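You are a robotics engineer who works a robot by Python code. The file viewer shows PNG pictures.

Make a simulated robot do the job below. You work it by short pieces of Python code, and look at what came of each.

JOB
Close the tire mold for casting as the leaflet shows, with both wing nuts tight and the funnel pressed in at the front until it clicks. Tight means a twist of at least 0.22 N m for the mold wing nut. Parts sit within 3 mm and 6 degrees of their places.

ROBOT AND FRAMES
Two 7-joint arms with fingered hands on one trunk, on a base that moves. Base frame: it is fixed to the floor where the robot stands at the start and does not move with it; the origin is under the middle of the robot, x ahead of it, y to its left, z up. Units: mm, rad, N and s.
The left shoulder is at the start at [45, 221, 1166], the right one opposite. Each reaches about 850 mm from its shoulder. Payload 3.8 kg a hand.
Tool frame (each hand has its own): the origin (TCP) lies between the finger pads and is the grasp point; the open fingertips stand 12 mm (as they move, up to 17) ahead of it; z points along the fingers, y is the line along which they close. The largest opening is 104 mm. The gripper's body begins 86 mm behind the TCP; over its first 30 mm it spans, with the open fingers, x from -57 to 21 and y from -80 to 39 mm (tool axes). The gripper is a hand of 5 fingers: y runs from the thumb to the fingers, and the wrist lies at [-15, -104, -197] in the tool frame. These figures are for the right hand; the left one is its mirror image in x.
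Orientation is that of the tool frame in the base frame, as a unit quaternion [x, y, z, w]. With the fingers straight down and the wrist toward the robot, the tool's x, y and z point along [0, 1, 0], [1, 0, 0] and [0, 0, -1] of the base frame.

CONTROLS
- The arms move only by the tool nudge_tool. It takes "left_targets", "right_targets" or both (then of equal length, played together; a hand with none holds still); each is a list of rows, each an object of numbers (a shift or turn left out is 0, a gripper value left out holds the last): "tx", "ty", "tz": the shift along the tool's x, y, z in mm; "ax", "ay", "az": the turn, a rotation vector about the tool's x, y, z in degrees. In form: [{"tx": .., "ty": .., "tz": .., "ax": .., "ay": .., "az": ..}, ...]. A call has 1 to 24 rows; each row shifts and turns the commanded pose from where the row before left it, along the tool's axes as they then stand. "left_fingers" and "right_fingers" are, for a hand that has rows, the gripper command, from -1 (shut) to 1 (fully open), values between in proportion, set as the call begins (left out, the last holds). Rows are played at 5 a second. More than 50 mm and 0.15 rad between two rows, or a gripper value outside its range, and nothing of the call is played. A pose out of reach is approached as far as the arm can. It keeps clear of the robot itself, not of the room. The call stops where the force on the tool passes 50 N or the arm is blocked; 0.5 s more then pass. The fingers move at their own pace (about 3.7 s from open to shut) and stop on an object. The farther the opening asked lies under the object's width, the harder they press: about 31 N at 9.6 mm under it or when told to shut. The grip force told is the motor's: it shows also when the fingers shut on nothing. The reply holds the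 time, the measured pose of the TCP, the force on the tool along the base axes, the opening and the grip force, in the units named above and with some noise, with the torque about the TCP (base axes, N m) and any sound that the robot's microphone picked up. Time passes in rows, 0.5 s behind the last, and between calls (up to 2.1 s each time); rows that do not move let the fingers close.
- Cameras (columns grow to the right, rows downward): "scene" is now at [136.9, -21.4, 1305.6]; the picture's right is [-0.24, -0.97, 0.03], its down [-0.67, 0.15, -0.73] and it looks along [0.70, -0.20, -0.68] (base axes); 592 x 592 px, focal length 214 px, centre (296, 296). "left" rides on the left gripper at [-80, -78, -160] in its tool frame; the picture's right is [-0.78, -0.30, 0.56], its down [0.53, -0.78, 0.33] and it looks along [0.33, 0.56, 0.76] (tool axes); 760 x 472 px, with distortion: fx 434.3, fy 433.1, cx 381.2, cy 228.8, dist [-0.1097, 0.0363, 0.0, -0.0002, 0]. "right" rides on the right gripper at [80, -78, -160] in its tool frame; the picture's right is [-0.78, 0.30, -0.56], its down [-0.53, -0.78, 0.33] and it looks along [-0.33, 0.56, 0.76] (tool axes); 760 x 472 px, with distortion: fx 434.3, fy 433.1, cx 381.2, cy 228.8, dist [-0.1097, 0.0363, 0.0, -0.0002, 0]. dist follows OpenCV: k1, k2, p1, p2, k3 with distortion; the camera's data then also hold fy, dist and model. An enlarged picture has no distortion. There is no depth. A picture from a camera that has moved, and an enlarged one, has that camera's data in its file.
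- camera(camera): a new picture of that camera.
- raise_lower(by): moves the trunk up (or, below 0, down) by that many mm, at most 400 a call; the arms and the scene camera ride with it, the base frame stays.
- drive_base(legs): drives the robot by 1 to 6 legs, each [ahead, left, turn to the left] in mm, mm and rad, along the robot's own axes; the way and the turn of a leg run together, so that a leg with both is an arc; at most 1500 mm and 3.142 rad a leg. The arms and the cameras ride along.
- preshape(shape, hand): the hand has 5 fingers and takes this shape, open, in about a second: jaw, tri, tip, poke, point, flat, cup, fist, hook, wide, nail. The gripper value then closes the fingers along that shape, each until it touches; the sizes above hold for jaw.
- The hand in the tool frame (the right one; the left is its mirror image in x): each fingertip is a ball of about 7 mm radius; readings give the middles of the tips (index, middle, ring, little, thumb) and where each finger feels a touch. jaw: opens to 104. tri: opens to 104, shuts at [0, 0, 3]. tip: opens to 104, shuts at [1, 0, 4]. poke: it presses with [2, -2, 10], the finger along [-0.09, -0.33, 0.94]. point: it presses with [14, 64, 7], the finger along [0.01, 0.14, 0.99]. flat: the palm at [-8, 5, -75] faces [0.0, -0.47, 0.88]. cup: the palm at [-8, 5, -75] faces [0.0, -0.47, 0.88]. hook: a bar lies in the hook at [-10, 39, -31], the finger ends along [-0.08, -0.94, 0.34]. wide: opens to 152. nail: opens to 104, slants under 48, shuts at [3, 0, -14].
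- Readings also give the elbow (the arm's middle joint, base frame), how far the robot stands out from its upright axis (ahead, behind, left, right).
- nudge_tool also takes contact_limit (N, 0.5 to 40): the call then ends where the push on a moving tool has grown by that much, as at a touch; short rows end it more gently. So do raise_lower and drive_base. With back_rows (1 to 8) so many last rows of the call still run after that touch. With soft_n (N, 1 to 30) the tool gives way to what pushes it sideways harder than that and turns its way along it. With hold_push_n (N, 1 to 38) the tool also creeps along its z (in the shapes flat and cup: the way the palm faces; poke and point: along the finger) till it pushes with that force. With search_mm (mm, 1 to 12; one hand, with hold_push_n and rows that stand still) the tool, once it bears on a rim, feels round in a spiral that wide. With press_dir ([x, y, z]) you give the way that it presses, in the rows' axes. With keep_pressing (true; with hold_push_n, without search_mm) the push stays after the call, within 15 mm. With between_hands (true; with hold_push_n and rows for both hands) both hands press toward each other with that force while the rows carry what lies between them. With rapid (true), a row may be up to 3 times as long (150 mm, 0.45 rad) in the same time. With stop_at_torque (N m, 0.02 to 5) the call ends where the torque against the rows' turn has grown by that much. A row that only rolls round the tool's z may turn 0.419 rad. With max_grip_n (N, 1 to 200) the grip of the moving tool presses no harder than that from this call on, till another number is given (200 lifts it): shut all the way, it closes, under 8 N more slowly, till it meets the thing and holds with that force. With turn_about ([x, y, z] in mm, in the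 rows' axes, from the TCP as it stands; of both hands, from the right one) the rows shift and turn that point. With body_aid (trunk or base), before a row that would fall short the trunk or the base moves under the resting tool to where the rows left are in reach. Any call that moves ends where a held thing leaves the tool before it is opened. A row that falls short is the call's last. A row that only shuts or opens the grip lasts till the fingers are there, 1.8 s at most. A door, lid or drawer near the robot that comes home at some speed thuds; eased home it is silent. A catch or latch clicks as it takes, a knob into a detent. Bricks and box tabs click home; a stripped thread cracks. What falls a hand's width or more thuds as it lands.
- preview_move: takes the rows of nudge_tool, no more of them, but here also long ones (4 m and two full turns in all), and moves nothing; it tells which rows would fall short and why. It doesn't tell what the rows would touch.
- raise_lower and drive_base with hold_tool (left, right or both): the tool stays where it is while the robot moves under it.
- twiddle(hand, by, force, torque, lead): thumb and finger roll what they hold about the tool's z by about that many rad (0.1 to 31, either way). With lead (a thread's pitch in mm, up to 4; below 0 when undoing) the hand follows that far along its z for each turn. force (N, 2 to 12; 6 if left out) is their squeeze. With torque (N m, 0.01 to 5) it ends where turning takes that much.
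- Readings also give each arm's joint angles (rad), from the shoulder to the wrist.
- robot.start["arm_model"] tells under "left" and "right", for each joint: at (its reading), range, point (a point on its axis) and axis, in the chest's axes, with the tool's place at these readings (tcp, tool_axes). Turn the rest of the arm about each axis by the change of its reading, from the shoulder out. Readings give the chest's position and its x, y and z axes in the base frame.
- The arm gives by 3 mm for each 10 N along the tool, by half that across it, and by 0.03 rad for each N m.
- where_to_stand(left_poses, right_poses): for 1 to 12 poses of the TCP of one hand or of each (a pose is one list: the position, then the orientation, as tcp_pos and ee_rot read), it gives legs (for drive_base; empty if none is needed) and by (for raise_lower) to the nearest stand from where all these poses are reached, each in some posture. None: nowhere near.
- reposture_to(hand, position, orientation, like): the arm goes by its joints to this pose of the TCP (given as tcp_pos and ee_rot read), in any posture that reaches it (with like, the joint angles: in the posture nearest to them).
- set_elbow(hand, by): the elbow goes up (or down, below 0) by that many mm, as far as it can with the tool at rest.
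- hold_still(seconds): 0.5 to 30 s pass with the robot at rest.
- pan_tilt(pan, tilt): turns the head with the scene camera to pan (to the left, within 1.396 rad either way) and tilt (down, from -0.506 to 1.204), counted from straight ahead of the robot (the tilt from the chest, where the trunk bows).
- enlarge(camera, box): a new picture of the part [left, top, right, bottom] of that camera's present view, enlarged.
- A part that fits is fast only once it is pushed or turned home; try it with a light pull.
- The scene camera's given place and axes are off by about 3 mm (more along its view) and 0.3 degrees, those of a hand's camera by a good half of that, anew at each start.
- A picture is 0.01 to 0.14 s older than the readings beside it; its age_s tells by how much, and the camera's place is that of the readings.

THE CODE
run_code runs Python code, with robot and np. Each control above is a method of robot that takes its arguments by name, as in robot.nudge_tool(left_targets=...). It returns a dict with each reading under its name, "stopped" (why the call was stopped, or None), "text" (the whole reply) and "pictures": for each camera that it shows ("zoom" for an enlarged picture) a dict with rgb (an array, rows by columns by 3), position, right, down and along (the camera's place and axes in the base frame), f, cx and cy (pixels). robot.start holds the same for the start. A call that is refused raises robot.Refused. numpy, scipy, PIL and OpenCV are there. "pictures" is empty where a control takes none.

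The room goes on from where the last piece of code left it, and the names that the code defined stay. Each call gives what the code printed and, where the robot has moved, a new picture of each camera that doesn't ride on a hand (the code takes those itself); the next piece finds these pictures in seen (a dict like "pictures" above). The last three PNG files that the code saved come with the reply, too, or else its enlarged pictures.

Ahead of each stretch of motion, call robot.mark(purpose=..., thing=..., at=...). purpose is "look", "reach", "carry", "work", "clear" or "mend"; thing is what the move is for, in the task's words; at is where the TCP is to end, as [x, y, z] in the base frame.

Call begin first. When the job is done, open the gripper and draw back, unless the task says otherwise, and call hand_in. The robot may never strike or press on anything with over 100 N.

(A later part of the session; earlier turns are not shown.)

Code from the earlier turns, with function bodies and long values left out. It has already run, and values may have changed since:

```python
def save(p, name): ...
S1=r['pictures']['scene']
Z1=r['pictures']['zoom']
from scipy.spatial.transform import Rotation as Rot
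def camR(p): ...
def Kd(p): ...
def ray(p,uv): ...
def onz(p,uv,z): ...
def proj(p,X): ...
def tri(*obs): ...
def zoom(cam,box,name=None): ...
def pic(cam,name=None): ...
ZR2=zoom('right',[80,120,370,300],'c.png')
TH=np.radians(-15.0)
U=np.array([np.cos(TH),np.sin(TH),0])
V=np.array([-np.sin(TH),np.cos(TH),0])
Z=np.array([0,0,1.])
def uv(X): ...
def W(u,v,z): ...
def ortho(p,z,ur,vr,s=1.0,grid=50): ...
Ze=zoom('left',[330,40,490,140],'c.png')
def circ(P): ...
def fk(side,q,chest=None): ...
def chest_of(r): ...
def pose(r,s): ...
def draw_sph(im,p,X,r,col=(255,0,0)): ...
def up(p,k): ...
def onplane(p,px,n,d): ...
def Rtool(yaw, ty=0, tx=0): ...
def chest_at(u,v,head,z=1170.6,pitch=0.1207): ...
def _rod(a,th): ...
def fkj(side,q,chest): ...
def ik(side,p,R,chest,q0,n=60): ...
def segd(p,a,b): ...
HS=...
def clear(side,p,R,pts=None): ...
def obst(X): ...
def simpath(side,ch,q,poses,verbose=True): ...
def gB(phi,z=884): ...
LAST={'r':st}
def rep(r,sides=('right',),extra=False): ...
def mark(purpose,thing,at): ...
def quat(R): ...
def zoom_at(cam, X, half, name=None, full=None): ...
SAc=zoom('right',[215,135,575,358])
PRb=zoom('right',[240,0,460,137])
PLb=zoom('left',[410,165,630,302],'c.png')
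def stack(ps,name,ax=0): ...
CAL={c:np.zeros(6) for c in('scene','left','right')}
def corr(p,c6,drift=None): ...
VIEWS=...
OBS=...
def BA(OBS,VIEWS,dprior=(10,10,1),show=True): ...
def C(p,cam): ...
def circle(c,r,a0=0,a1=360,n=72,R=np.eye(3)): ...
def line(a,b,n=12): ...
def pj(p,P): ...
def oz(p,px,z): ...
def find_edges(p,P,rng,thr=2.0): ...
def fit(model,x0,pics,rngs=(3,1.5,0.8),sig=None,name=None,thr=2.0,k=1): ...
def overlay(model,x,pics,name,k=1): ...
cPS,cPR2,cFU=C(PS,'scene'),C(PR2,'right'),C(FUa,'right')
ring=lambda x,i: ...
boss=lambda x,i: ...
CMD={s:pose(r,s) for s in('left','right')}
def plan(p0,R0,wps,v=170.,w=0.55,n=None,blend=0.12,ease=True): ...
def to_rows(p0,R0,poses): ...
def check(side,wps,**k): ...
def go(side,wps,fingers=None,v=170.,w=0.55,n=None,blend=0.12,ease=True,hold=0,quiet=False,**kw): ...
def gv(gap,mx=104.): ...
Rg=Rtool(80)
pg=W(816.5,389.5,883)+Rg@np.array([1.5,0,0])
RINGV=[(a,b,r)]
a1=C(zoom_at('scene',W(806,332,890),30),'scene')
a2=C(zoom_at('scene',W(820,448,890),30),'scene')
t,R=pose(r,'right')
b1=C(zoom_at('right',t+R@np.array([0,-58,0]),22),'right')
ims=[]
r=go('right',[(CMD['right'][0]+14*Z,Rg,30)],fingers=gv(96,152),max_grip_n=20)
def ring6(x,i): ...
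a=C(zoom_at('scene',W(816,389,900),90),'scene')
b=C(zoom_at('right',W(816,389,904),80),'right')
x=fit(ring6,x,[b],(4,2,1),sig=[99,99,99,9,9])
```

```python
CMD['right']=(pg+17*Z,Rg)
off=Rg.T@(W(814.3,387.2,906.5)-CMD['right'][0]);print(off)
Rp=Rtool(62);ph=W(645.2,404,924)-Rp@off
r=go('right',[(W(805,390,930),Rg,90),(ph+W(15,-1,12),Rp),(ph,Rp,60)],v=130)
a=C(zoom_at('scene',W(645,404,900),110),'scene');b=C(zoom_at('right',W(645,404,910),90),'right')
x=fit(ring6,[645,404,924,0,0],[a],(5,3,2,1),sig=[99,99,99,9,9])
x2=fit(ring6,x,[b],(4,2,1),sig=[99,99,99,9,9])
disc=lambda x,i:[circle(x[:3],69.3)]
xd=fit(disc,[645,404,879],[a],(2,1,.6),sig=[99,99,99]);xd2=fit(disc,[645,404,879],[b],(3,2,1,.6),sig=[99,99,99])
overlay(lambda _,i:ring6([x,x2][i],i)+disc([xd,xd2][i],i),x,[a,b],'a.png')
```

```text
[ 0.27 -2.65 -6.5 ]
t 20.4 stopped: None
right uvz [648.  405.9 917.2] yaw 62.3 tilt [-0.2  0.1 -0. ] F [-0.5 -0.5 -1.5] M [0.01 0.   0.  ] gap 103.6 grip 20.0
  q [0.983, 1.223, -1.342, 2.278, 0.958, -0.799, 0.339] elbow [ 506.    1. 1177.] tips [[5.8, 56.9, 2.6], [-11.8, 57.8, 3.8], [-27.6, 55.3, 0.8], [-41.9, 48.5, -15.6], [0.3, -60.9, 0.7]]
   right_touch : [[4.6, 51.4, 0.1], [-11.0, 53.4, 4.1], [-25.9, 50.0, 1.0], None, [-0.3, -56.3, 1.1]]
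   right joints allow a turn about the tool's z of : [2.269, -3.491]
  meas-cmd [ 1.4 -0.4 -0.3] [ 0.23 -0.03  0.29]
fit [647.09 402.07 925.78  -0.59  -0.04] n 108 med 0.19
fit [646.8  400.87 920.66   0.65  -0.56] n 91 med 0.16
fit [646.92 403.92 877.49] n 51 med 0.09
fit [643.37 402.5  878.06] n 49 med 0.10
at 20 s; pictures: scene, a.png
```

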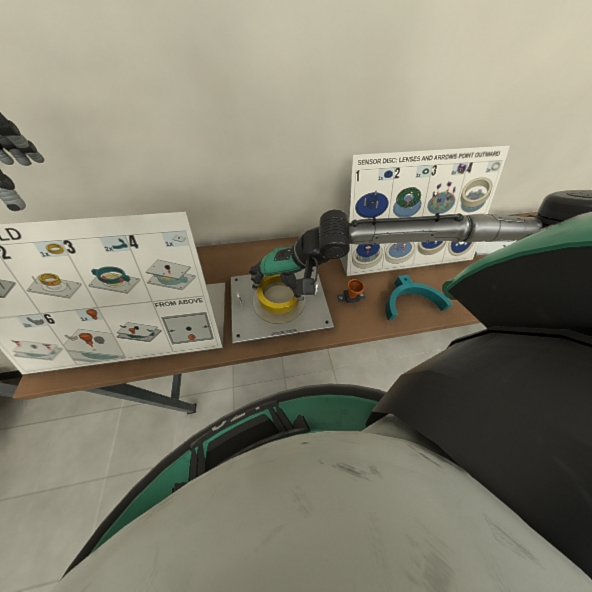

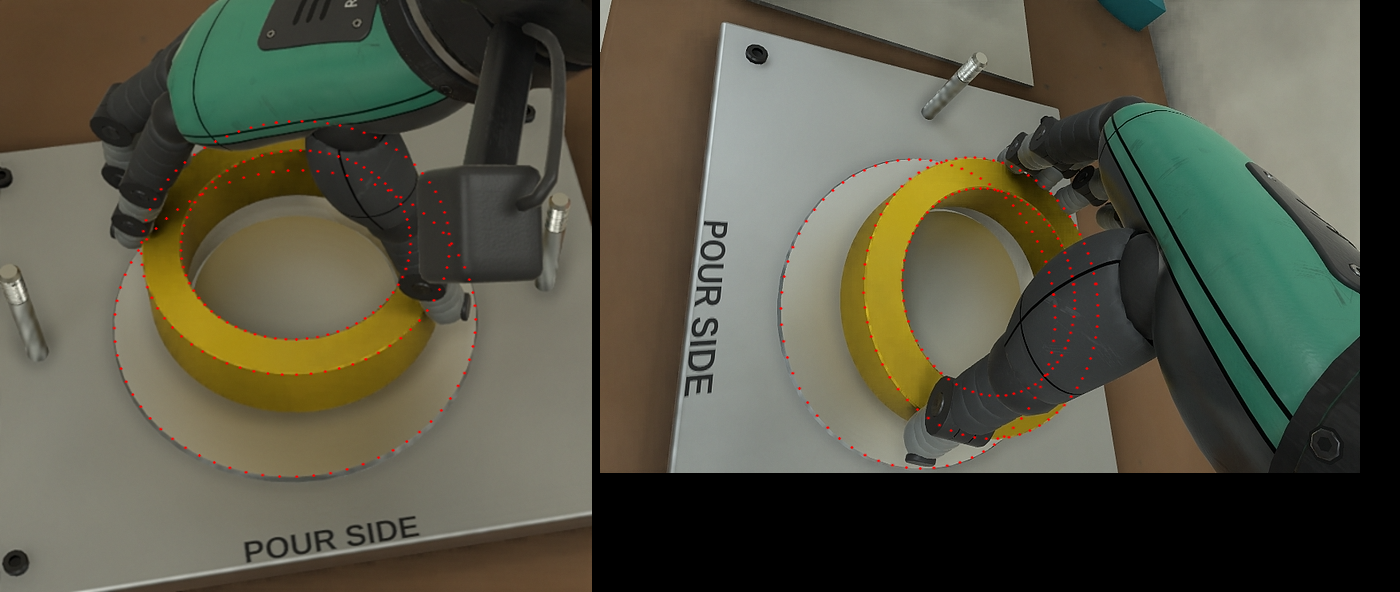

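```python
RINGV.append((a,b,r))
p1=ph+W(-2.2,1.9,-1.5)
r=go('right',[(p1,Rp,10),(p1-16*Z,Rp,18)],contact_limit=6)
a=C(zoom_at('scene',W(645,404,900),110),'scene');b=C(zoom_at('right',W(645,404,900),90),'right')
z=r['right_tcp_pos'][2]
x=fit(ring6,[645,404,z+7,0,0],[a],(5,3,2,1),sig=[99,99,99,9,9])
x2=fit(ring6,x,[b],(4,2,1),sig=[99,99,99,9,9])
xd=fit(disc,[645,404,879],[a],(2,1,.6),sig=[99,99,99]);xd2=fit(disc,[645,404,879],[b],(3,2,1,.6),sig=[99,99,99])
stack([a,b],'a.png',1)
```

```text
t 22.8 stopped: stopped in row 8 (right hand): the force on the tool changed by as much as was asked; the commanded pose now lies on the row's line, as far along as the tool got
right uvz [643.  407.7 903.6] yaw 62.2 tilt [0.1 0.1 0. ] F [-2.3 -0.9  1.6] M [-0.11  0.1   0.04] gap 103.3 grip 14.6
  q [0.955, 1.201, -1.354, 2.26, 0.915, -0.789, 0.354] elbow [ 508.    1. 1169.] tips [[6.6, 58.4, 2.3], [-11.2, 56.8, 3.8], [-27.0, 55.4, 0.8], [-41.9, 48.5, -15.6], [0.5, -61.6, 1.3]]
   right_touch : [[4.7, 51.9, 0.0], [-11.3, 53.3, 3.9], [-25.3, 50.2, 0.9], None, [0.2, -55.9, 1.0]]
   right joints allow a turn about the tool's z of : [2.269, -3.491]
   stopped in row 8 (right hand) : the force on the tool changed by as much as was asked; the commanded pose now lies on the row's line, as far along as the tool got
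  meas-cmd [0. 0. 0.] [0. 0. 0.]
fit [644.25 403.92 911.26  -0.9   -0.27] n 113 med 0.19
fit [642.85 404.   907.2   -0.01  -0.48] n 97 med 0.17
fit [646.45 403.86 878.27] n 56 med 0.09
fit [643.02 403.76 877.77] n 53 med 0.10
at 23 s; pictures: scene, a.png
```

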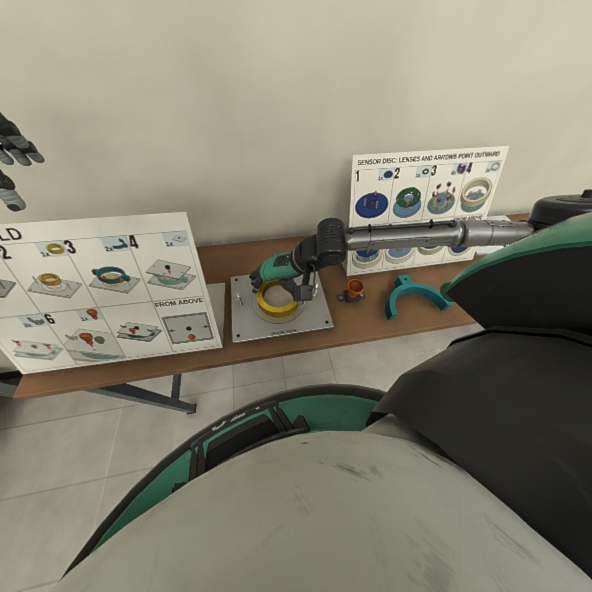

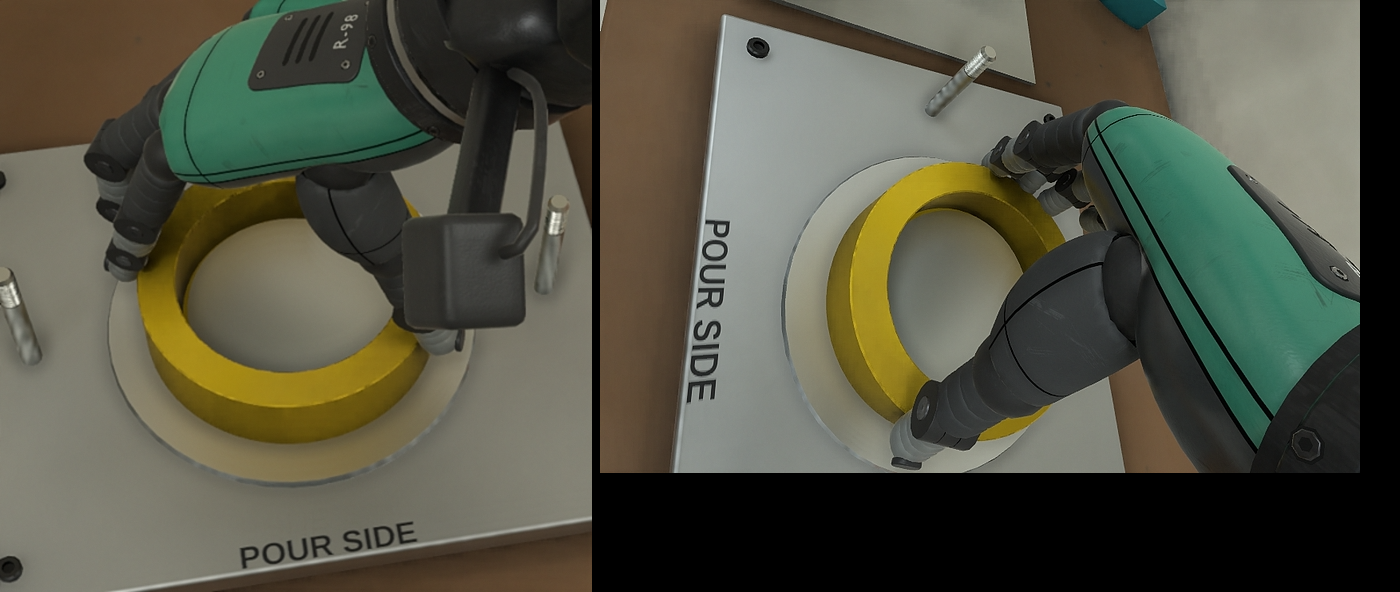

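```python
RINGV.append((a,b,r))
ch=chest_of(r);qc=np.array(r['right_joint angles'])
for ty in (0,-10):
    simpath('right',ch,qc,[('up',W(645,400,960),Rtool(62)),('Aup',W(650,51,960),Rtool(92,ty)),('A',W(648,51,888),Rtool(92,ty)),('Aup',W(650,51,980),Rtool(92,ty)),('pl up',W(645,306,975),Rtool(0,ty)),('pl',W(645,306,900),Rtool(0,ty))])
def chest2(u,v,h,z=1247):
    c,R=chest_at(u,v,h,z,0.052);return c-20*R[:,0],R
for bs in [(275,430,30),(285,450,25),(300,440,20),(270,420,38)]:
    print(bs);c2=chest2(*bs)
    q,e,_=ik('right',W(720,400,1000),Rtool(60),c2,qc)
    simpath('right',c2,q,[('pre',W(772,520,915),Rtool(90,15)),('Bup',W(770,729.5,915),Rtool(90,15)),('B',W(770,729.5,888),Rtool(90,15)),('post',W(772,460,930),Rtool(90,15)),('pl up',W(645,506,975),Rtool(0,15)),('pl',W(645,506,900),Rtool(0,15))])
print('side bench',oz(S1,(215,193),900),oz(S1,(0,250),900),oz(S1,(232,285),0))
```

```text
up 0.000 [ 1.05  1.27 -1.28  2.34  1.08 -0.87  0.32] elbow [ 503.   -9. 1190.] (102, 'f1', 'leaf1') [(102, 'f1', 'leaf1'), (106, 'k1', 'leaf1'), (121, 'palm', 'leaf1')]
   Aup 0.001 [ 1.09  1.88 -1.43  1.75  2.36 -1.2  -1.74] elbow [ 363.  -65. 1279.] (57, 'f4', 'leaf2') [(61, 'f4', 'leaf2'), (76, 'k4', 'leaf2'), (79, 'palm', 'leaf2')]
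   A 0.001 [ 1.04  1.77 -1.57  1.67  2.39 -1.06 -1.87] elbow [ 388.  -63. 1261.] (29, 'f4', 'leaf2') [(29, 'f4', 'leaf2'), (44, 'k4', 'leaf2'), (48, 'palm', 'leaf2')]
   Aup 0.001 [ 1.11  1.9  -1.39  1.77  2.36 -1.25 -1.7 ] elbow [ 357.  -65. 1283.] (34, 'f4', 'leaf2') [(70, 'f4', 'leaf2'), (85, 'k4', 'leaf2'), (89, 'palm', 'leaf2')]
   pl up 0.095 [ 0.89  1.31 -1.12  2.49  0.65 -1.47  1.45] elbow [ 488.  -18. 1187.] (57, 'f4', 'leaf2') [(98, 'f4', 'leaf2'), (124, 'k4', 'leaf2'), (134, 'f1', 'leaf2')]
   pl 0.075 [ 0.84  1.33 -1.38  2.47  0.34 -1.34  1.6 ] elbow [ 479.  -22. 1179.] (72, 'f4', 'leaf2') [(72, 'f4', 'leaf2'), (94, 'k4', 'leaf2'), (112, 'palm', 'leaf2')]
   up 0.000 [ 1.05  1.27 -1.28  2.34  1.08 -0.87  0.32] elbow [ 503.   -9. 1190.] (102, 'f1', 'leaf1') [(102, 'f1', 'leaf1'), (106, 'k1', 'leaf1'), (121, 'palm', 'leaf1')]
   Aup 0.001 [ 1.16  1.98 -1.52  1.86  2.38 -1.05 -1.88] elbow [ 331.  -65. 1286.] (65, 'f4', 'leaf2') [(71, 'f4', 'leaf2'), (91, 'k4', 'leaf2'), (95, 'palm', 'leaf2')]
   A 0.001 [ 1.14  1.87 -1.69  1.78  2.43 -0.91 -2.02] elbow [ 359.  -66. 1269.] (39, 'f4', 'leaf2') [(39, 'f4', 'leaf2'), (60, 'k4', 'leaf2'), (63, 'palm', 'leaf2')]
   Aup 0.001 [ 1.17  2.01 -1.48  1.88  2.38 -1.09 -1.84] elbow [ 325.  -64. 1290.] (44, 'f4', 'leaf2') [(80, 'f4', 'leaf2'), (101, 'k4', 'leaf2'), (104, 'palm', 'leaf2')]
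   pl up 0.106 [ 0.98  1.18 -1.23  2.49  0.58 -1.73  1.42] elbow [ 516.    7. 1170.] (65, 'f4', 'leaf2') [(105, 'f4', 'leaf2'), (134, 'k4', 'leaf2'), (138, 'f1', 'leaf2')]
   pl 0.037 [ 0.87  1.18 -1.4   2.44  0.34 -1.59  1.51] elbow [ 504.    3. 1154.] (81, 'f4', 'leaf2') [(81, 'f4', 'leaf2'), (106, 'k4', 'leaf2'), (122, 'f1', 'leaf2')]
(275, 430, 30)
   pre 0.000 [ 1.06  0.95 -1.22  1.56  1.83 -1.01 -0.6 ] elbow [ 663.  141. 1152.] (21, 'wrist', 'wall') [(21, 'wrist', 'wall'), (39, 'fl', 'wall'), (44, 'fore', 'wall')]
   Bup 0.000 [ 1.24  0.25 -1.28  0.86  1.73 -1.02 -0.57] elbow [ 665.  347. 1146.] (21, 'wrist', 'wall') [(23, 'cam', 'leaf1'), (23, 'wrist', 'wall'), (38, 'cam', 'leaf1s')]
   B 0.000 [ 1.21  0.21 -1.28  0.79  1.74 -1.   -0.63] elbow [ 657.  355. 1136.] (23, 'wrist', 'wall') [(23, 'wrist', 'wall'), (31, 'cam', 'leaf1s'), (35, 'cam', 'leaf1')]
   post 0.000 [ 1.01  1.13 -1.17  1.66  1.91 -1.04 -0.67] elbow [ 644.   94. 1170.] (21, 'wrist', 'wall') [(21, 'wrist', 'wall'), (39, 'fl', 'wall'), (45, 'fl2', 'wall')]
   pl up 0.022 [ 0.94  0.94 -1.29  2.49  0.42 -1.73  1.97] elbow [ 652.  137. 1130.] (39, 'k1', 'leaf1') [(39, 'k1', 'leaf1'), (41, 'palm', 'leaf1'), (50, 'th', 'leaf1')]
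   pl 0.012 [ 0.83  0.95 -1.43  2.4   0.2  -1.58  2.03] elbow [ 637.  127. 1112.] (37, 'th', 'leaf1') [(37, 'th', 'leaf1'), (41, 'palm', 'leaf1'), (49, 'fl2', 'leaf1')]
(285, 450, 25)
   pre 0.000 [ 1.08  0.88 -1.24  1.54  1.82 -1.04 -0.62] elbow [ 653.  146. 1147.] (21, 'wrist', 'wall') [(21, 'wrist', 'wall'), (39, 'fl', 'wall'), (44, 'fore', 'wall')]
   Bup 0.000 [ 1.24  0.19 -1.3   0.87  1.73 -1.04 -0.58] elbow [ 660.  349. 1145.] (21, 'wrist', 'wall') [(23, 'cam', 'leaf1'), (23, 'wrist', 'wall'), (38, 'cam', 'leaf1s')]
   B 0.000 [ 1.21  0.16 -1.3   0.8   1.73 -1.01 -0.64] elbow [ 653.  357. 1135.] (23, 'wrist', 'wall') [(23, 'wrist', 'wall'), (31, 'cam', 'leaf1s'), (35, 'cam', 'leaf1')]
   post 0.000 [ 1.04  1.06 -1.19  1.64  1.9  -1.08 -0.69] elbow [ 634.  101. 1164.] (21, 'wrist', 'wall') [(21, 'wrist', 'wall'), (39, 'fl', 'wall'), (45, 'fl2', 'wall')]
   pl up 0.033 [ 0.95  0.91 -1.31  2.49  0.42 -1.71  1.92] elbow [ 639.  135. 1126.] (39, 'k1', 'leaf1') [(39, 'k1', 'leaf1'), (41, 'palm', 'leaf1'), (50, 'th', 'leaf1')]
   pl 0.023 [ 0.84  0.93 -1.46  2.41  0.19 -1.55  1.99] elbow [ 622.  122. 1110.] (37, 'th', 'leaf1') [(37, 'th', 'leaf1'), (41, 'palm', 'leaf1'), (49, 'fl2', 'leaf1')]
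(300, 440, 20)
   pre 0.000 [ 1.1   0.74 -1.26  1.5   1.77 -1.07 -0.59] elbow [ 654.  144. 1138.] (21, 'wrist', 'wall') [(21, 'wrist', 'wall'), (39, 'fl', 'wall'), (44, 'fore', 'wall')]
   Bup 0.001 [ 1.26  0.01 -1.3   0.73  1.72 -1.05 -0.63] elbow [ 648.  358. 1149.] (21, 'wrist', 'wall') [(23, 'cam', 'leaf1'), (23, 'wrist', 'wall'), (38, 'cam', 'leaf1s')]
   B 0.000 [ 1.22 -0.04 -1.3   0.63  1.73 -1.03 -0.71] elbow [ 639.  369. 1140.] (23, 'wrist', 'wall') [(23, 'wrist', 'wall'), (31, 'cam', 'leaf1s'), (35, 'cam', 'leaf1')]
   post 0.001 [ 1.08  0.92 -1.22  1.61  1.84 -1.1  -0.65] elbow [ 637.   97. 1151.] (21, 'wrist', 'wall') [(21, 'wrist', 'wall'), (39, 'fl', 'wall'), (45, 'fl2', 'wall')]
   pl up 0.001 [ 0.94  0.77 -1.33  2.48  0.37 -1.75  1.88] elbow [ 633.  129. 1108.] (39, 'k1', 'leaf1') [(39, 'k1', 'leaf1'), (41, 'palm', 'leaf1'), (50, 'th', 'leaf1')]
   pl 0.001 [ 0.84  0.79 -1.47  2.36  0.17 -1.59  1.93] elbow [ 615.  120. 1089.] (37, 'th', 'leaf1') [(37, 'th', 'leaf1'), (41, 'palm', 'leaf1'), (49, 'fl2', 'leaf1')]
(270, 420, 38)
   pre 0.000 [ 0.99  1.15 -1.2   1.66  1.88 -0.93 -0.58] elbow [ 680.  134. 1169.] (21, 'wrist', 'wall') [(21, 'wrist', 'wall'), (39, 'fl', 'wall'), (42, 'fore', 'wall')]
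   Bup 0.000 [ 1.21  0.46 -1.26  1.04  1.72 -0.98 -0.47] elbow [ 691.  332. 1144.] (21, 'wrist', 'wall') [(23, 'cam', 'leaf1'), (23, 'wrist', 'wall'), (38, 'cam', 'leaf1s')]
   B 0.000 [ 1.17  0.43 -1.27  0.98  1.72 -0.95 -0.53] elbow [ 685.  338. 1133.] (23, 'wrist', 'wall') [(23, 'wrist', 'wall'), (31, 'cam', 'leaf1s'), (35, 'cam', 'leaf1')]
   post 0.000 [ 0.93  1.34 -1.15  1.76  1.99 -0.94 -0.68] elbow [ 660.   90. 1195.] (21, 'wrist', 'wall') [(21, 'wrist', 'wall'), (39, 'fl', 'wall'), (44, 'fore', 'wall')]
   pl up 0.075 [ 0.98  1.03 -1.31  2.49  0.47 -1.75  2.07] elbow [ 684.  162. 1147.] (39, 'k1', 'leaf1') [(39, 'k1', 'leaf1'), (41, 'palm', 'leaf1'), (50, 'th', 'leaf1')]
   pl 0.065 [ 0.89  1.08 -1.51  2.45  0.22 -1.59  2.18] elbow [ 673.  143. 1138.] (37, 'th', 'leaf1') [(37, 'th', 'leaf1'), (41, 'palm', 'leaf1'), (49, 'fl2', 'leaf1')]
side bench [ 844.71 1761.35  900.  ] [-298.91 1765.45  900.  ] [ 796.28 1878.79    0.  ]
at 23 s; pictures: none, as the robot has not moved
```

```python
def go(side,wps,fingers=None,v=170.,w=0.55,n=None,blend=0.12,ease=True,hold=0,pre=0,quiet=False,**kw):
    p0,R0=CMD[side];ps=plan(p0,R0,wps,v,w,n,blend,ease) if wps else [];rows=[{'tx':0.0}]*pre+to_rows(p0,R0,ps)+[{'tx':0.0}]*hold
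    nc=int(np.ceil(len(rows)/24));sz=int(np.ceil(len(rows)/nc))
    for i in range(nc):
        a={side+'_targets':rows[i*sz:(i+1)*sz]}
        if fingers is not None and i==0:a[side+'_fingers']=float(fingers)
        r=robot.nudge_tool(**a,**kw)
        if r['stopped']:break
    pm,Rm=pose(r,side)
    if any(k in kw for k in('soft_n','hold_push_n')):CMD[side]=(pm,Rm)
    elif r['stopped']:
        if ps and "row's line" in r['stopped']:
            al=[(p0,R0)]+ps;cand=[]
            for (pa,Ra),(pb,Rb) in zip(al[:-1],al[1:]):
                rv=Rot.from_matrix(Ra.T@Rb).as_rotvec()
                for s in np.linspace(0,1,21):cand.append((pa+(pb-pa)*s,Ra@Rot.from_rotvec(rv*s).as_matrix()))
            CMD[side]=min(cand,key=lambda c:np.linalg.norm(c[0]-pm)**2+(100*Rot.from_matrix(c[1].T@Rm).magnitude())**2)
        else:CMD[side]=(pm,Rm)
    elif ps:CMD[side]=ps[-1]
    LAST['r']=r
    if not quiet or r['stopped']:
        rep(r,(side,));print('  meas-cmd',uv(pm-CMD[side][0]).round(1),uv(np.degrees(Rot.from_matrix(Rm@CMD[side][1].T).as_rotvec())).round(2))
    return r
CMD['right']=(np.r_[p1[:2],903.6],Rp)
def base(r=None):
    r=r or LAST['r'];x,y,h=r['robot x, y, heading'];return np.array([x,y,0.]),h
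def before_drive(p,R,u,v,hd):
    b,h=base();Rz=Rot.from_euler('z',h-(TH+np.radians(hd))).as_matrix();return b+Rz@(p-W(u,v,0)),Rz@R
STB=(280,435,32)
pp,Rpp=before_drive(W(768,520,935),Rtool(90,15),*STB);print(uv(pp))
wps=[(CMD['right'][0]+42*Z,Rp,90),(pp+8*Z-10*U,Rpp),(pp,Rpp)]
check('right',wps)
mark('clear','yellow ring',pp)
r=go('right',wps,fingers=gv(126,152),pre=1,max_grip_n=200)
mark('reach','shell half behind the leaflet',W(770,729.5,888))
r=rep(robot.preshape(shape='tri',hand='right'))
a=C(zoom_at('scene',W(700,404,920),150),'scene');b=pic('right');stack([a,b],'a.png',1)
```

```text
[745.7 378.6 935. ]
rows 7 max step 30.6 mm 0.102 rad ik 0.001 [ 1.1   1.06 -1.26  1.67  1.86 -0.99 -0.54] [(('wrist', 'leaf2'), 39), (('fore', 'leaf2'), 51), (('f1', 'leaf1'), 100), (('k1', 'leaf1'), 101), (('fl', 'leaf2'), 108)]
['every row is in reach', 'right fingertips at the last pose, as now bent (base frame): [[843.0, 224.0, 934.0], [856.0, 216.0, 928.0], [869.0, 206.0, 927.0], [882.0, 191.0, 939.0], [786.0, 120.0, 934.0]]']
t 26.1 stopped: None
right uvz [745.6 379.5 935.8] yaw 73.7 tilt [-0.2 15.1 -0. ] F [0.  0.2 0.3] M [-0.    0.01  0.01] gap 126.1 grip 0.0
  q [1.063, 1.052, -1.206, 1.67, 1.843, -1.004, -0.538] elbow [ 543.   32. 1163.] tips [[5.8, 69.6, -3.7], [-11.6, 69.8, -2.4], [-26.8, 70.6, -6.8], [-43.4, 64.2, -24.0], [0.3, -70.8, -3.7]]
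   right joints allow a turn about the tool's z of : [3.491, -2.443]
  meas-cmd [-0.1  0.9  0.8] [0.21 0.03 0.33]
t 27.0 stopped: None
right uvz [745.4 379.3 935.6] yaw 73.5 tilt [-0.1 15.  -0. ] F [1.3 0.3 0.6] M [-0.01 -0.    0.02] gap 102.8 grip 0.1
  q [1.063, 1.054, -1.208, 1.674, 1.84, -1.0, -0.534] elbow [ 543.   34. 1166.] tips [[7.9, 57.2, 4.7], [-8.8, 59.9, 4.4], [-25.7, -6.8, -50.1], [-37.0, -9.7, -54.4], [0.3, -59.6, 1.0]]
at 27 s; pictures: scene, a.png
```

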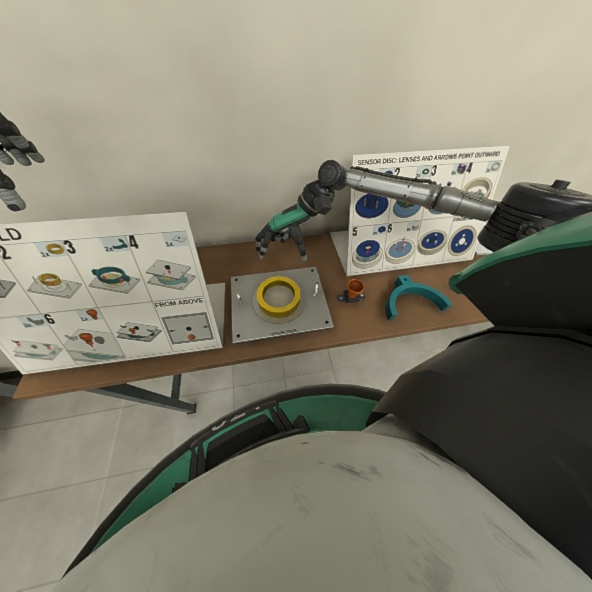

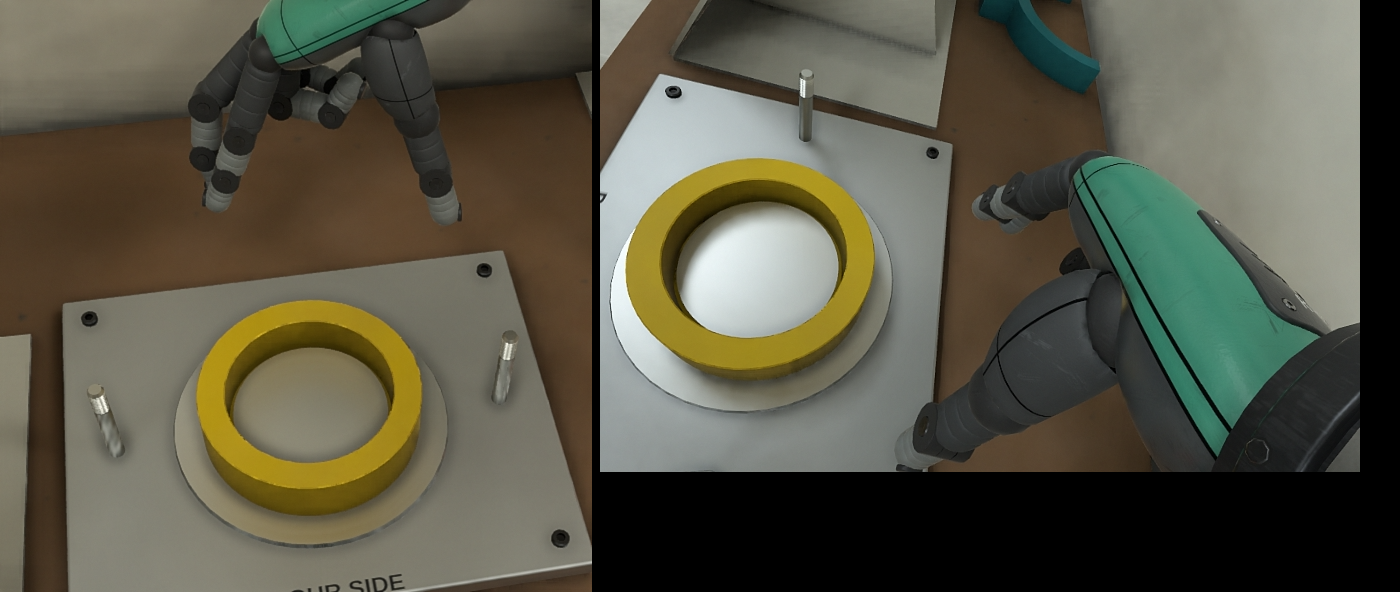

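```python
def uncorr(p,c6):
    q=dict(p);R=camR(p)@Rot.from_rotvec(np.radians(c6[3:])).as_matrix().T;q['position']=p['position']-R@c6[:3];q['right'],q['down'],q['along']=R.T;return q
b=C(zoom('right',[0,60,600,432]),'right');b2=zoom('right',[320,0,560,149]);b3=zoom('right',[40,20,360,219])
RINGV.append((a,b,r))
for k,(pa,pb,rr) in enumerate(RINGV):
    c0=[[816.5,389.5,894],[647,402,924],[645,404,908],[645,404,908]][k];nm=['ring0','ring1','ring2','ring2'][k]
    for p,cam in((pa,'scene'),(pb,'right')):
        key='%s%d'%(cam,k);VIEWS[key]=(uncorr(p,CAL[cam]),cam,1)
        x=fit(ring6,c0+[0,0],[p],(4,2,1,.6),sig=[99,99,99,2,2]);OBS.setdefault(nm,[]).append((key,*pj(p,x[:3])[0]))
        if k>0:
            x=fit(disc,[645,404,878],[p],(3,2,1,.6));OBS.setdefault('disc',[]).append((key,*pj(p,x[:3])[0]))
for key,p in(('PS',cPS),('PR2',cPR2),('Ze',C(Ze,'left')),('FUa',cFU),('Z1',C(Z1,'scene'))):
    x=fit(ring6,[816,388,894,0,0],[p],(4,2,1,.6),sig=[99,99,99,2,2]);OBS['ring0'].append((key,*pj(p,x[:3])[0]))
    if key in('PS','PR2'):
        x=fit(disc,[645,404,878],[p],(3,2,1,.6));OBS['disc'].append((key,*pj(p,x[:3])[0]))
stack([b2,b3],'a.png')
```

```text
fit [817.1  389.99 893.53  -0.07  -0.21] n 141 med 0.03
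fit [816.22 387.63 892.93  -0.43  -0.51] n 100 med 0.11
fit [646.13 401.95 927.26  -0.92   0.19] n 106 med 0.15
fit [646.89 403.93 877.57] n 51 med 0.09
fit [646.71 400.85 920.82   0.48  -0.49] n 96 med 0.15
fit [643.37 402.5  878.02] n 48 med 0.09
fit [644.49 403.94 910.68  -0.38  -0.1 ] n 107 med 0.14
fit [647.22 403.88 876.38] n 55 med 0.07
fit [642.78 403.93 907.31  -0.    -0.31] n 96 med 0.14
fit [643.02 403.76 877.78] n 53 med 0.10
fit [646.06 403.88 907.89  -0.16  -0.23] n 144 med 0.10
fit [646.91 403.96 877.25] n 54 med 0.02
fit [645.43 401.94 907.65   0.03  -0.53] n 144 med 0.10
fit [644.94 402.52 877.85] n 52 med 0.02
fit [816.42 389.96 894.32  -0.07  -0.01] n 144 med 0.01
fit [646.51 403.85 878.15] n 72 med 0.11
fit [817.01 389.17 894.95   0.44  -0.24] n 120 med 0.12
fit [645.42 403.02 879.18] n 53 med 0.01
fit [814.45 386.81 894.27   0.1   -0.18] n 144 med 0.07
fit [812.73 385.13 894.85  -0.07  -0.36] n 144 med 0.12
fit [814.14 386.28 893.95   0.04  -0.16] n 144 med 0.15
at 27 s; pictures: a.png
```

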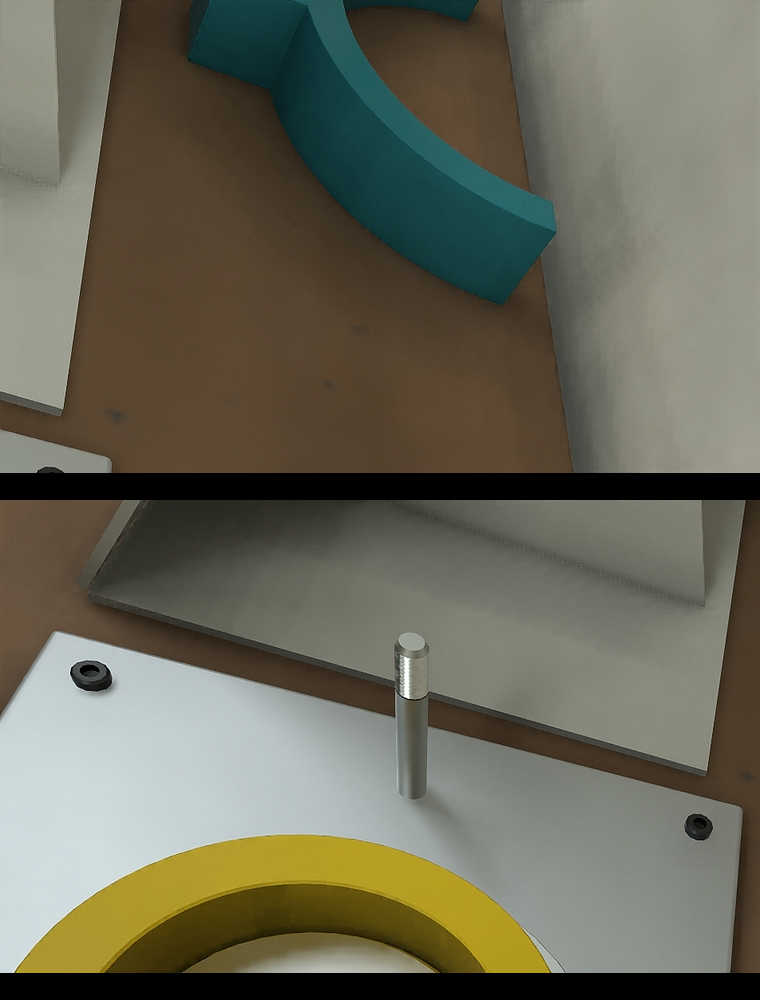

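```python
VIEWS['b2']=(b2,'right',1);VIEWS['b3']=(b3,'right',1)
OBS['Bro'].append(('b2',556,232));OBS['Bri'].append(('b2',552,202));OBS['Brob'].append(('b2',505,305));OBS['Bj'].append(('b2',307,6))
OBS['sFL'].append(('b3',90.5,170));OBS['sBL'].append(('b3',700.5,323));OBS['studL'].append(('b3',411,140));OBS['standc'].append(('b3',706.5,270))
OBS['sBL']+= [('scene3',89.5,317.5),('scene0',15,509)];OBS['sBR']+=[('scene3',484.5,269),('scene0',545.5,443.5)];OBS['sFR'].append(('scene3',561,537.5))
OBS['studL']+=[('scene3',95,391),('right1',381,56.5),('right2',390,50)];OBS['studR'].append(('scene3',510,338));OBS['sFL']+=[('right1',157,51),('right2',158.5,45)]
OBS['strut']=[('b2',59,186),('PRb',104,273),('Z2',119,335)]
PT=BA(OBS,VIEWS)
for p,px in ((b2,(53,0)),(PRb,(129,0))):print(uv(onplane(C(p,'right'),px,V,PT['strut'][1])))
```

```text
scene [ 0.47  3.89  2.29 -0.07 -0.08 -0.41] [0.97 0.87 0.78 0.07 0.09 0.05]
left [ 0.26  0.84  0.53 -0.07 -0.   -0.21] [0.85 0.79 0.71 0.09 0.07 0.07]
right [ 2.82 -2.83 -2.24 -0.07 -0.04 -0.17] [0.66 0.64 0.61 0.07 0.06 0.06]
drift [ 1.43  1.14 -0.04 -0.   -0.    0.  ]
sFR [561.23 294.93 876.12] [0.15 0.36 0.65 0.63 0.19 0.25]
sBR [731.85 295.61 875.42] [0.25 0.27 0.34 0.7  0.19 0.24 0.03 0.08]
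sFL [560.58 514.71 876.4 ] [0.16 0.82 0.14 0.26 0.39 0.78]
sBL [731.48 515.68 875.56] [0.08 0.51 0.32 0.34 0.25 0.34]
studR [646.12 306.3  928.14] [0.86 0.96 0.58 0.67 0.47]
studL [645.48 504.15 929.39] [0.71 0.39 0.94 0.16 0.37 0.11 1.22]
hL [631.63 235.25 867.23] [0.47 0.49 0.8  0.34]
hR [631.89 175.4  866.97] [0.62 0.48 0.59 0.26 0.29]
Ahole [645.33  49.26 893.77] [0.24 0.24]
Ali [545.68 118.92 892.92] [0.12 0.08 0.4  0.3 ]
Alo [545.77 132.67 892.51] [0.3  0.68 0.33 0.62]
Alib [546.03 118.76 861.35] [0.14 0.21 0.24 0.1 ]
Ari [548.09 -24.05 894.47] [0.21 0.22]
Alug1 [657.62  63.18 895.75] [0.48 0.47]
Alug2 [658.54  34.68 894.69] [0.74 0.64]
Bhole [776.44 730.75 893.59] [0.9  0.84]
Bro [874.9  646.45 893.48] [0.53 1.51 0.12 0.71]
Bri [875.02 660.   893.48] [0.79 1.23 0.15 0.45]
Bli [874.64 802.61 893.43] [1.18 0.88 0.07]
Blo [874.39 815.85 893.64] [0.78 0.75]
Brob [877.53 648.77 859.93] [0.06 0.06 0.11]
Bj [791.88 716.28 892.8 ] [0.4  1.47 0.66]
nut1 [ 610.23 -100.14  873.08] [0.21 0.15]
n1w1 [626.65 -94.   882.27] [0.22 0.15]
n1w2 [ 594.94 -106.86  882.26] [0.14 0.1 ]
lf [ 674.93  558.53 1100.62] [0.45 0.4  0.18]
lfc [ 690.92  549.65 1126.38] [0.39 0.42]
standc [733.54 549.04 864.37] [0.74 0.33 0.31]
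spot [721.81 215.99 861.09] [0.56 0.25 0.29]
ring0 [820.27 391.7  889.06] [0.14 0.84 0.13 1.07 0.39 1.08 0.37]
ring1 [651.47 402.64 917.13] [0.26 0.26]
disc [646.33 404.99 875.61] [0.37 1.1  0.27 0.33 0.32 0.59 0.29 0.18]
ring2 [646.51 404.99 904.96] [0.32 0.51 0.08 0.53]
strut [725.87 632.99 863.61] [0.77 0.85 0.07]
[709.7  632.99 916.67]
[701.66 632.99 948.16]
at 27 s; pictures: none, as the robot has not moved
```

```python
def drive_to(stands,**kw):
    b0,h0=base();b,h=b0,h0;legs=[]
    for u,v,hd in stands:
        h1=TH+np.radians(hd);th=h1-h;d=W(u,v,0)-b
        l=Rot.from_euler('z',-(h+th/2)).apply(d)/np.sinc(th/2/np.pi);legs.append([float(l[0]),float(l[1]),float(th)]);b,h=W(u,v,0),h1
    print('legs',np.round(legs,3))
    r=robot.drive_base(legs=legs,**kw);b1,h1=base(r);Rz=Rot.from_euler('z',h1-h0).as_matrix()
    for s in CMD:CMD[s]=(b1+Rz@(CMD[s][0]-b0),Rz@CMD[s][1])
    rep(r,('left','right'),True);print('base uv',uv(b1),np.degrees(h1-TH));return r
mark('reach','shell half behind the leaflet',W(772,730,886))
r=drive_to([STB])
print(uv(CMD['right'][0]))
b=pic('right','a.png');l=pic('left','b.png')
```

```text
legs [[ 23.49 -12.01   0.29]]
t 28.8 stopped: None
left uvz [ 611.8  828.7 1200.8] yaw 31.8 tilt [ 0.  0. -0.] F [-0.7  0.2  1. ] M [ 0.02 -0.01 -0.01] gap 103.6 grip 0.1
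  q [1.171, 0.564, -0.531, 1.962, 0.787, -2.011, 0.724] elbow [ 314.  881. 1155.] tips [[-6.0, 58.8, 2.9], [11.0, 59.2, 3.5], [27.6, 59.6, 0.2], [43.1, 56.9, -19.3], [0.8, -58.8, 1.8]]
right uvz [766.8 519.7 935.2] yaw 90.0 tilt [-0.  14.8 -0. ] F [-0.4 -0.4 -0.3] M [-0.01 -0.01  0.  ] gap 102.8 grip 0.0
  q [1.063, 1.052, -1.208, 1.67, 1.84, -1.002, -0.538] elbow [ 669.  129. 1164.] tips [[7.1, 56.0, 4.2], [-8.7, 59.2, 4.2], [-24.8, -6.7, -54.6], [-37.1, -8.0, -61.7], [0.3, -59.6, 1.0]]
base [380.8, 344.6, 0.294] chest [ 266.54  425.17 1246.9 ] [[0.9559, 0.289, -0.0528], [-0.2894, 0.9572, 0.0], [0.0505, 0.0153, 0.9986]] [-318.0, 139.0]
base uv [278.64 431.42   0.  ] 31.8449591768462
[766.86 515.1  935.  ]
at 29 s; pictures: scene, a.png, b.png
```

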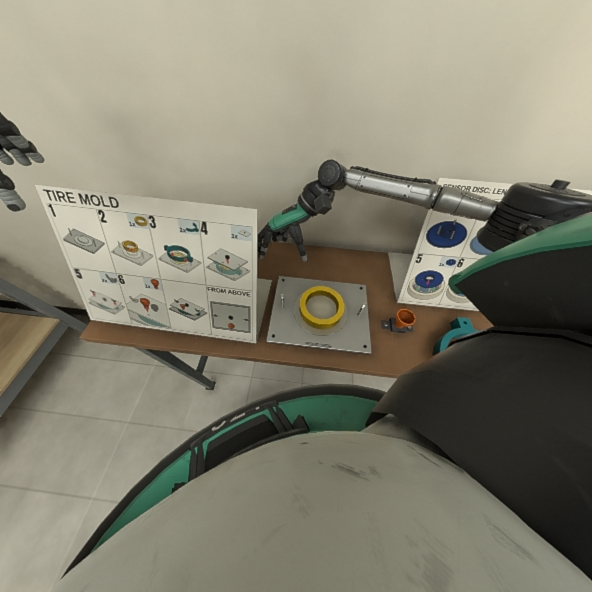

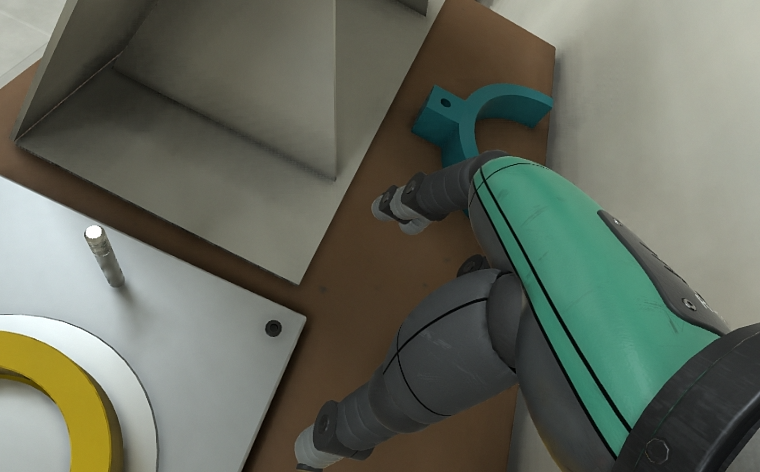

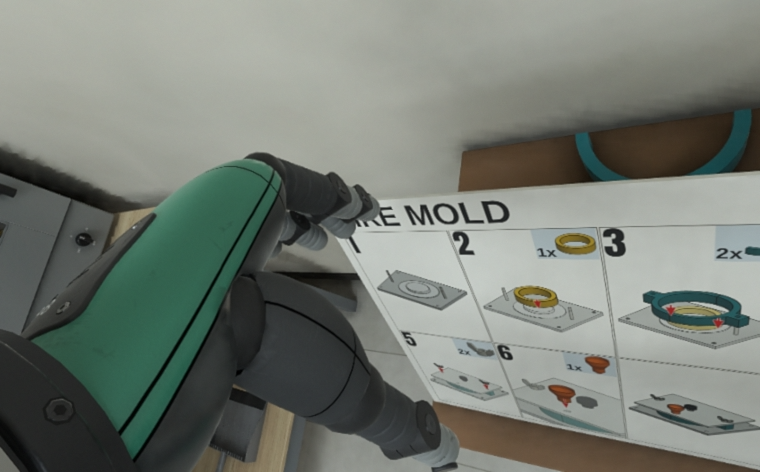

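```python
CMD['right']=(pose(r,'right')[0],Rtool(89.9,15));CMD['left']=pose(r,'left')
def shell_curves(d,parts='all'):
    D,Ri,Ro,w,e,rh=d;aj=np.degrees(np.arcsin(w/Ro));xj=D-np.sqrt(Ro**2-w**2)
    return [circle([D,0,0],Ri,93,267,60),circle([D,0,0],Ro,93,178-aj,28),circle([D,0,0],Ro,182+aj,267,28),
      line([D,Ri,0],[D,Ro,0],6),line([D,-Ri,0],[D,-Ro,0],6),line([-e,w,0],[xj,w,0],10),line([-e,-w,0],[xj,-w,0],10),line([-e,-w,0],[-e,w,0],10),circle([0,0,0],rh,n=20)]
def place(cs,x):
    R=Rot.from_rotvec(np.radians([x[4],x[5],0])).as_matrix()@Rot.from_euler('z',x[3],degrees=True).as_matrix()
    return [c@R.T+np.array(x[:3]) for c in cs]
m=lambda x,i:place(shell_curves(x[6:]),x[:6])
d0=[99,71,84.7,14.3,12.5,4.5]
x=fit(m,[646,49.5,893,182,0,0]+d0,[C(ZR2,'right')],(4,2,1,.5),sig=[99,99,1e-3,99,1e-3,1e-3]+[9]*6,thr=1)
x=fit(m,[646,49.5,893,182,0,0]+d0,[C(SAc,'right')],(4,2,1,.5),sig=[99,99,1e-3,99,1e-3,1e-3]+[9]*6,thr=1)
x=fit(m,[776,730,893,0,0,0]+d0,[C(PLb,'left')],(4,2,1,.5),sig=[99,99,1e-3,99,1e-3,1e-3]+[9]*6,thr=1)
SD=[99,71,85,14,12.5,4.6]
shell=lambda x,i:place(shell_curves(SD),x)
zb=C(zoom('right',[385,65,575,183]),'right')
x=fit(shell,[776,730,893,0,0,0],[zb],(4,2,1,.5),sig=[99,99,99,99,1e-3,1e-3],thr=1,name='a.png',k=1.5)
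x=fit(shell,[776,730,893,0,0,0],[zb],(4,2,1,.5),sig=[99,99,1e-3,99,1e-3,1e-3],thr=1)
a=C(zoom_at('scene',W(645,404,900),120),'scene');fit(ring6,[646,405,905,0,0],[a],(4,2,1,.6),sig=[99,99,99,1e-3,1e-3])
cb=C(b,'right');print(oz(cb,(93.5,231.5),929),oz(cb,(274,327),876),oz(cb,(336,180),864))
for px in ((335,90),(335,0)):print(uv(onplane(cb,px,V,633)))
zoom('scene',[230,140,380,290],'b.png');None
```

```text
fit [644.95  48.05 893.   181.23   0.     0.    99.29  71.24  85.11  14.91  13.85   4.58] n 178 med 0.02
fit [644.85  48.66 893.   181.3   -0.     0.    98.91  70.87  84.76  14.89  13.78   4.59] n 178 med 0.01
fit [775.62 730.99 893.     0.3    0.     0.    98.82  70.91  84.84  14.96  12.61   4.58] n 178 med 0.07
fit [778.25 733.18 894.22   0.21   0.    -0.  ] n 124 med 0.04
fit [778.62 735.22 893.     0.04   0.    -0.  ] n 126 med 0.08
fit [644.2  404.87 908.69   0.    -0.  ] n 144 med 0.10
[646.08 506.06 929.  ] [732.41 517.33 876.  ] [726.96 636.53 864.  ]
[705.18 633.   943.41]
[690.69 633.   994.09]
at 29 s; pictures: a.png, b.png
```

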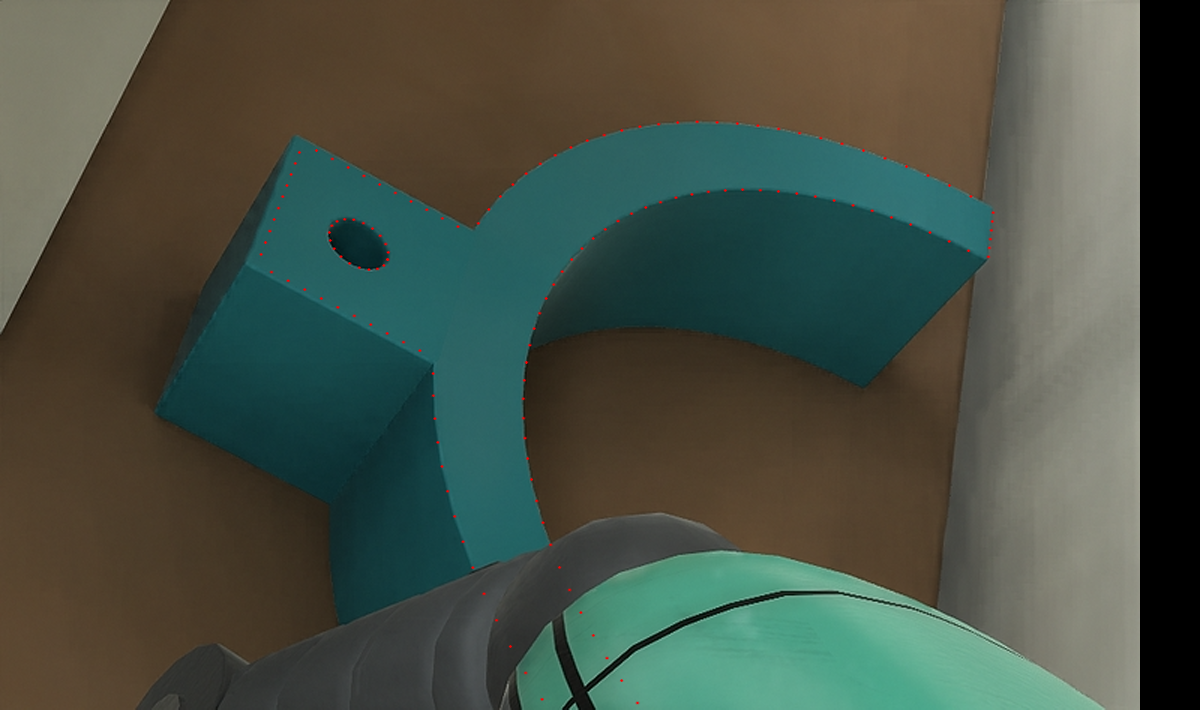

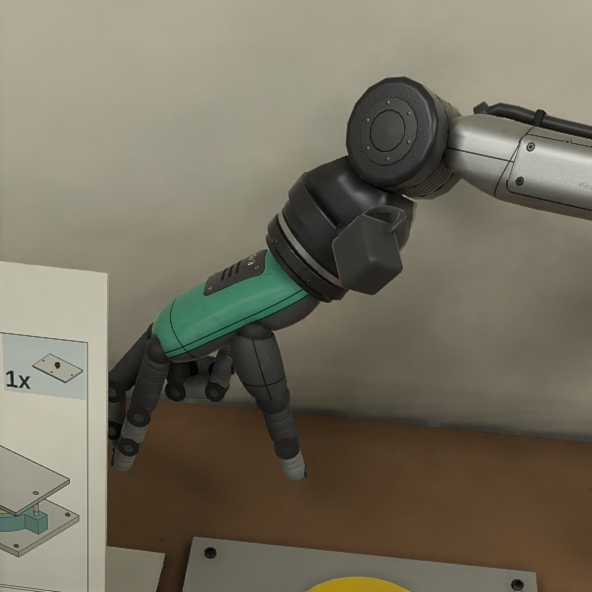

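```python
SD=[99,71,85,15,14,4.6]
HS=[h for h in HS if h[0]!='f4']+[('f4',(-42,12,-42),11)]
RB=Rtool(90.2,15)
wps=[(W(774,570,914),RB),(W(776,732,911),RB)]
check('right',wps,v=110)
q,e,pts=ik('right',W(776,732,886),RB,chest_of(r),r['right_joint angles'])
print([ (round(obst(pts[5]+(pts[4]-pts[5])*s)['leaf1'])) for s in np.linspace(0,1,8)],q)
```

```text
rows 11 max step 21.9 mm 0.002 rad ik 0.001 [ 1.23  0.31 -1.28  0.92  1.73 -1.01 -0.55] [(('wrist', 'wall'), 16), (('cam', 'leaf1'), 28), (('fl', 'wall'), 35), (('fore', 'wall'), 40)]
['every row is in reach', 'right fingertips at the last pose, as now bent (base frame): [[944.0, 562.0, 910.0], [961.0, 561.0, 905.0], [974.0, 489.0, 958.0], [986.0, 485.0, 962.0], [923.0, 448.0, 910.0]]']
[162, 147, 132, 117, 106, 105, 113, 128] [ 1.19  0.28 -1.27  0.85  1.73 -0.99 -0.6 ]
at 29 s; pictures: scene
```

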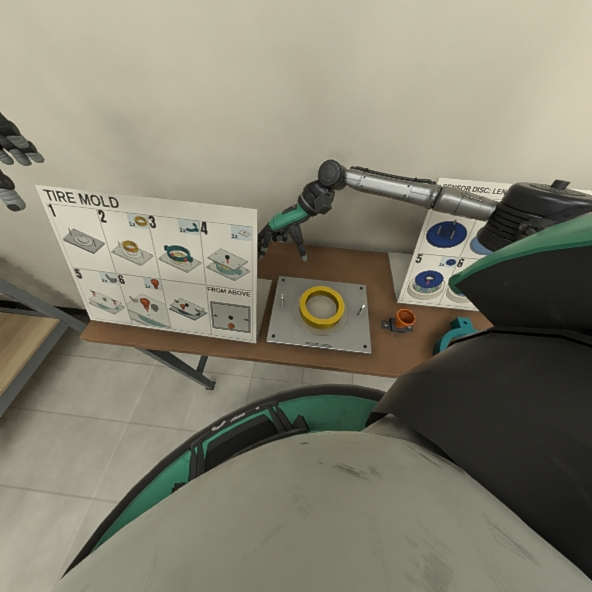

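```python
RB=Rtool(90.2,13.5)
wps=[(W(775,570,914),RB),(W(776,732,911),RB)]
r=go('right',wps,fingers=gv(52),v=110)
def show_tips(p,r,side):
    t,R=pose(r,side);q=dict(p);q['rgb']=p['rgb'].copy()
    for c in r[side+'_fingertips']:draw_sph(q['rgb'],p,t+R@np.array(c),7,(255,255,0))
    return q
zb=C(zoom('right',[240,130,620,366]),'right')
x=fit(shell,[777,732,893,0,0,0],[zb],(4,2,1,.5),sig=[99,99,99,99,1e-3,1e-3],thr=1)
x=fit(shell,[777,732,893,0,0,0],[zb],(4,2,1,.5),sig=[99,99,1e-3,99,1e-3,1e-3],thr=1)
overlay(shell,x,[show_tips(zb,r,'right')],'a.png',1.5)
```

```text
t 31.4 stopped: None
right uvz [777.  732.5 910.3] yaw 89.9 tilt [-0.2 13.6 -0. ] F [ 0.1 -0.3  0.4] M [0.04 0.02 0.  ] gap 50.7 grip 0.1
  q [1.218, 0.319, -1.269, 0.946, 1.689, -0.998, -0.531] elbow [ 679.  342. 1144.] tips [[7.9, 32.6, 4.0], [-8.8, 32.5, 4.2], [-24.8, -6.7, -54.6], [-35.9, -7.6, -62.3], [-0.4, -34.1, 2.8]]
   right joints allow a turn about the tool's z of : [2.094, -0.349]
  meas-cmd [ 1.   0.5 -0.7] [ 0.17  0.08 -0.27]
fit [777.75 730.09 894.11   0.29   0.     0.  ] n 107 med 0.08
fit [777.97 730.56 893.     0.3    0.    -0.  ] n 108 med 0.11
at 31 s; pictures: scene, a.png
```

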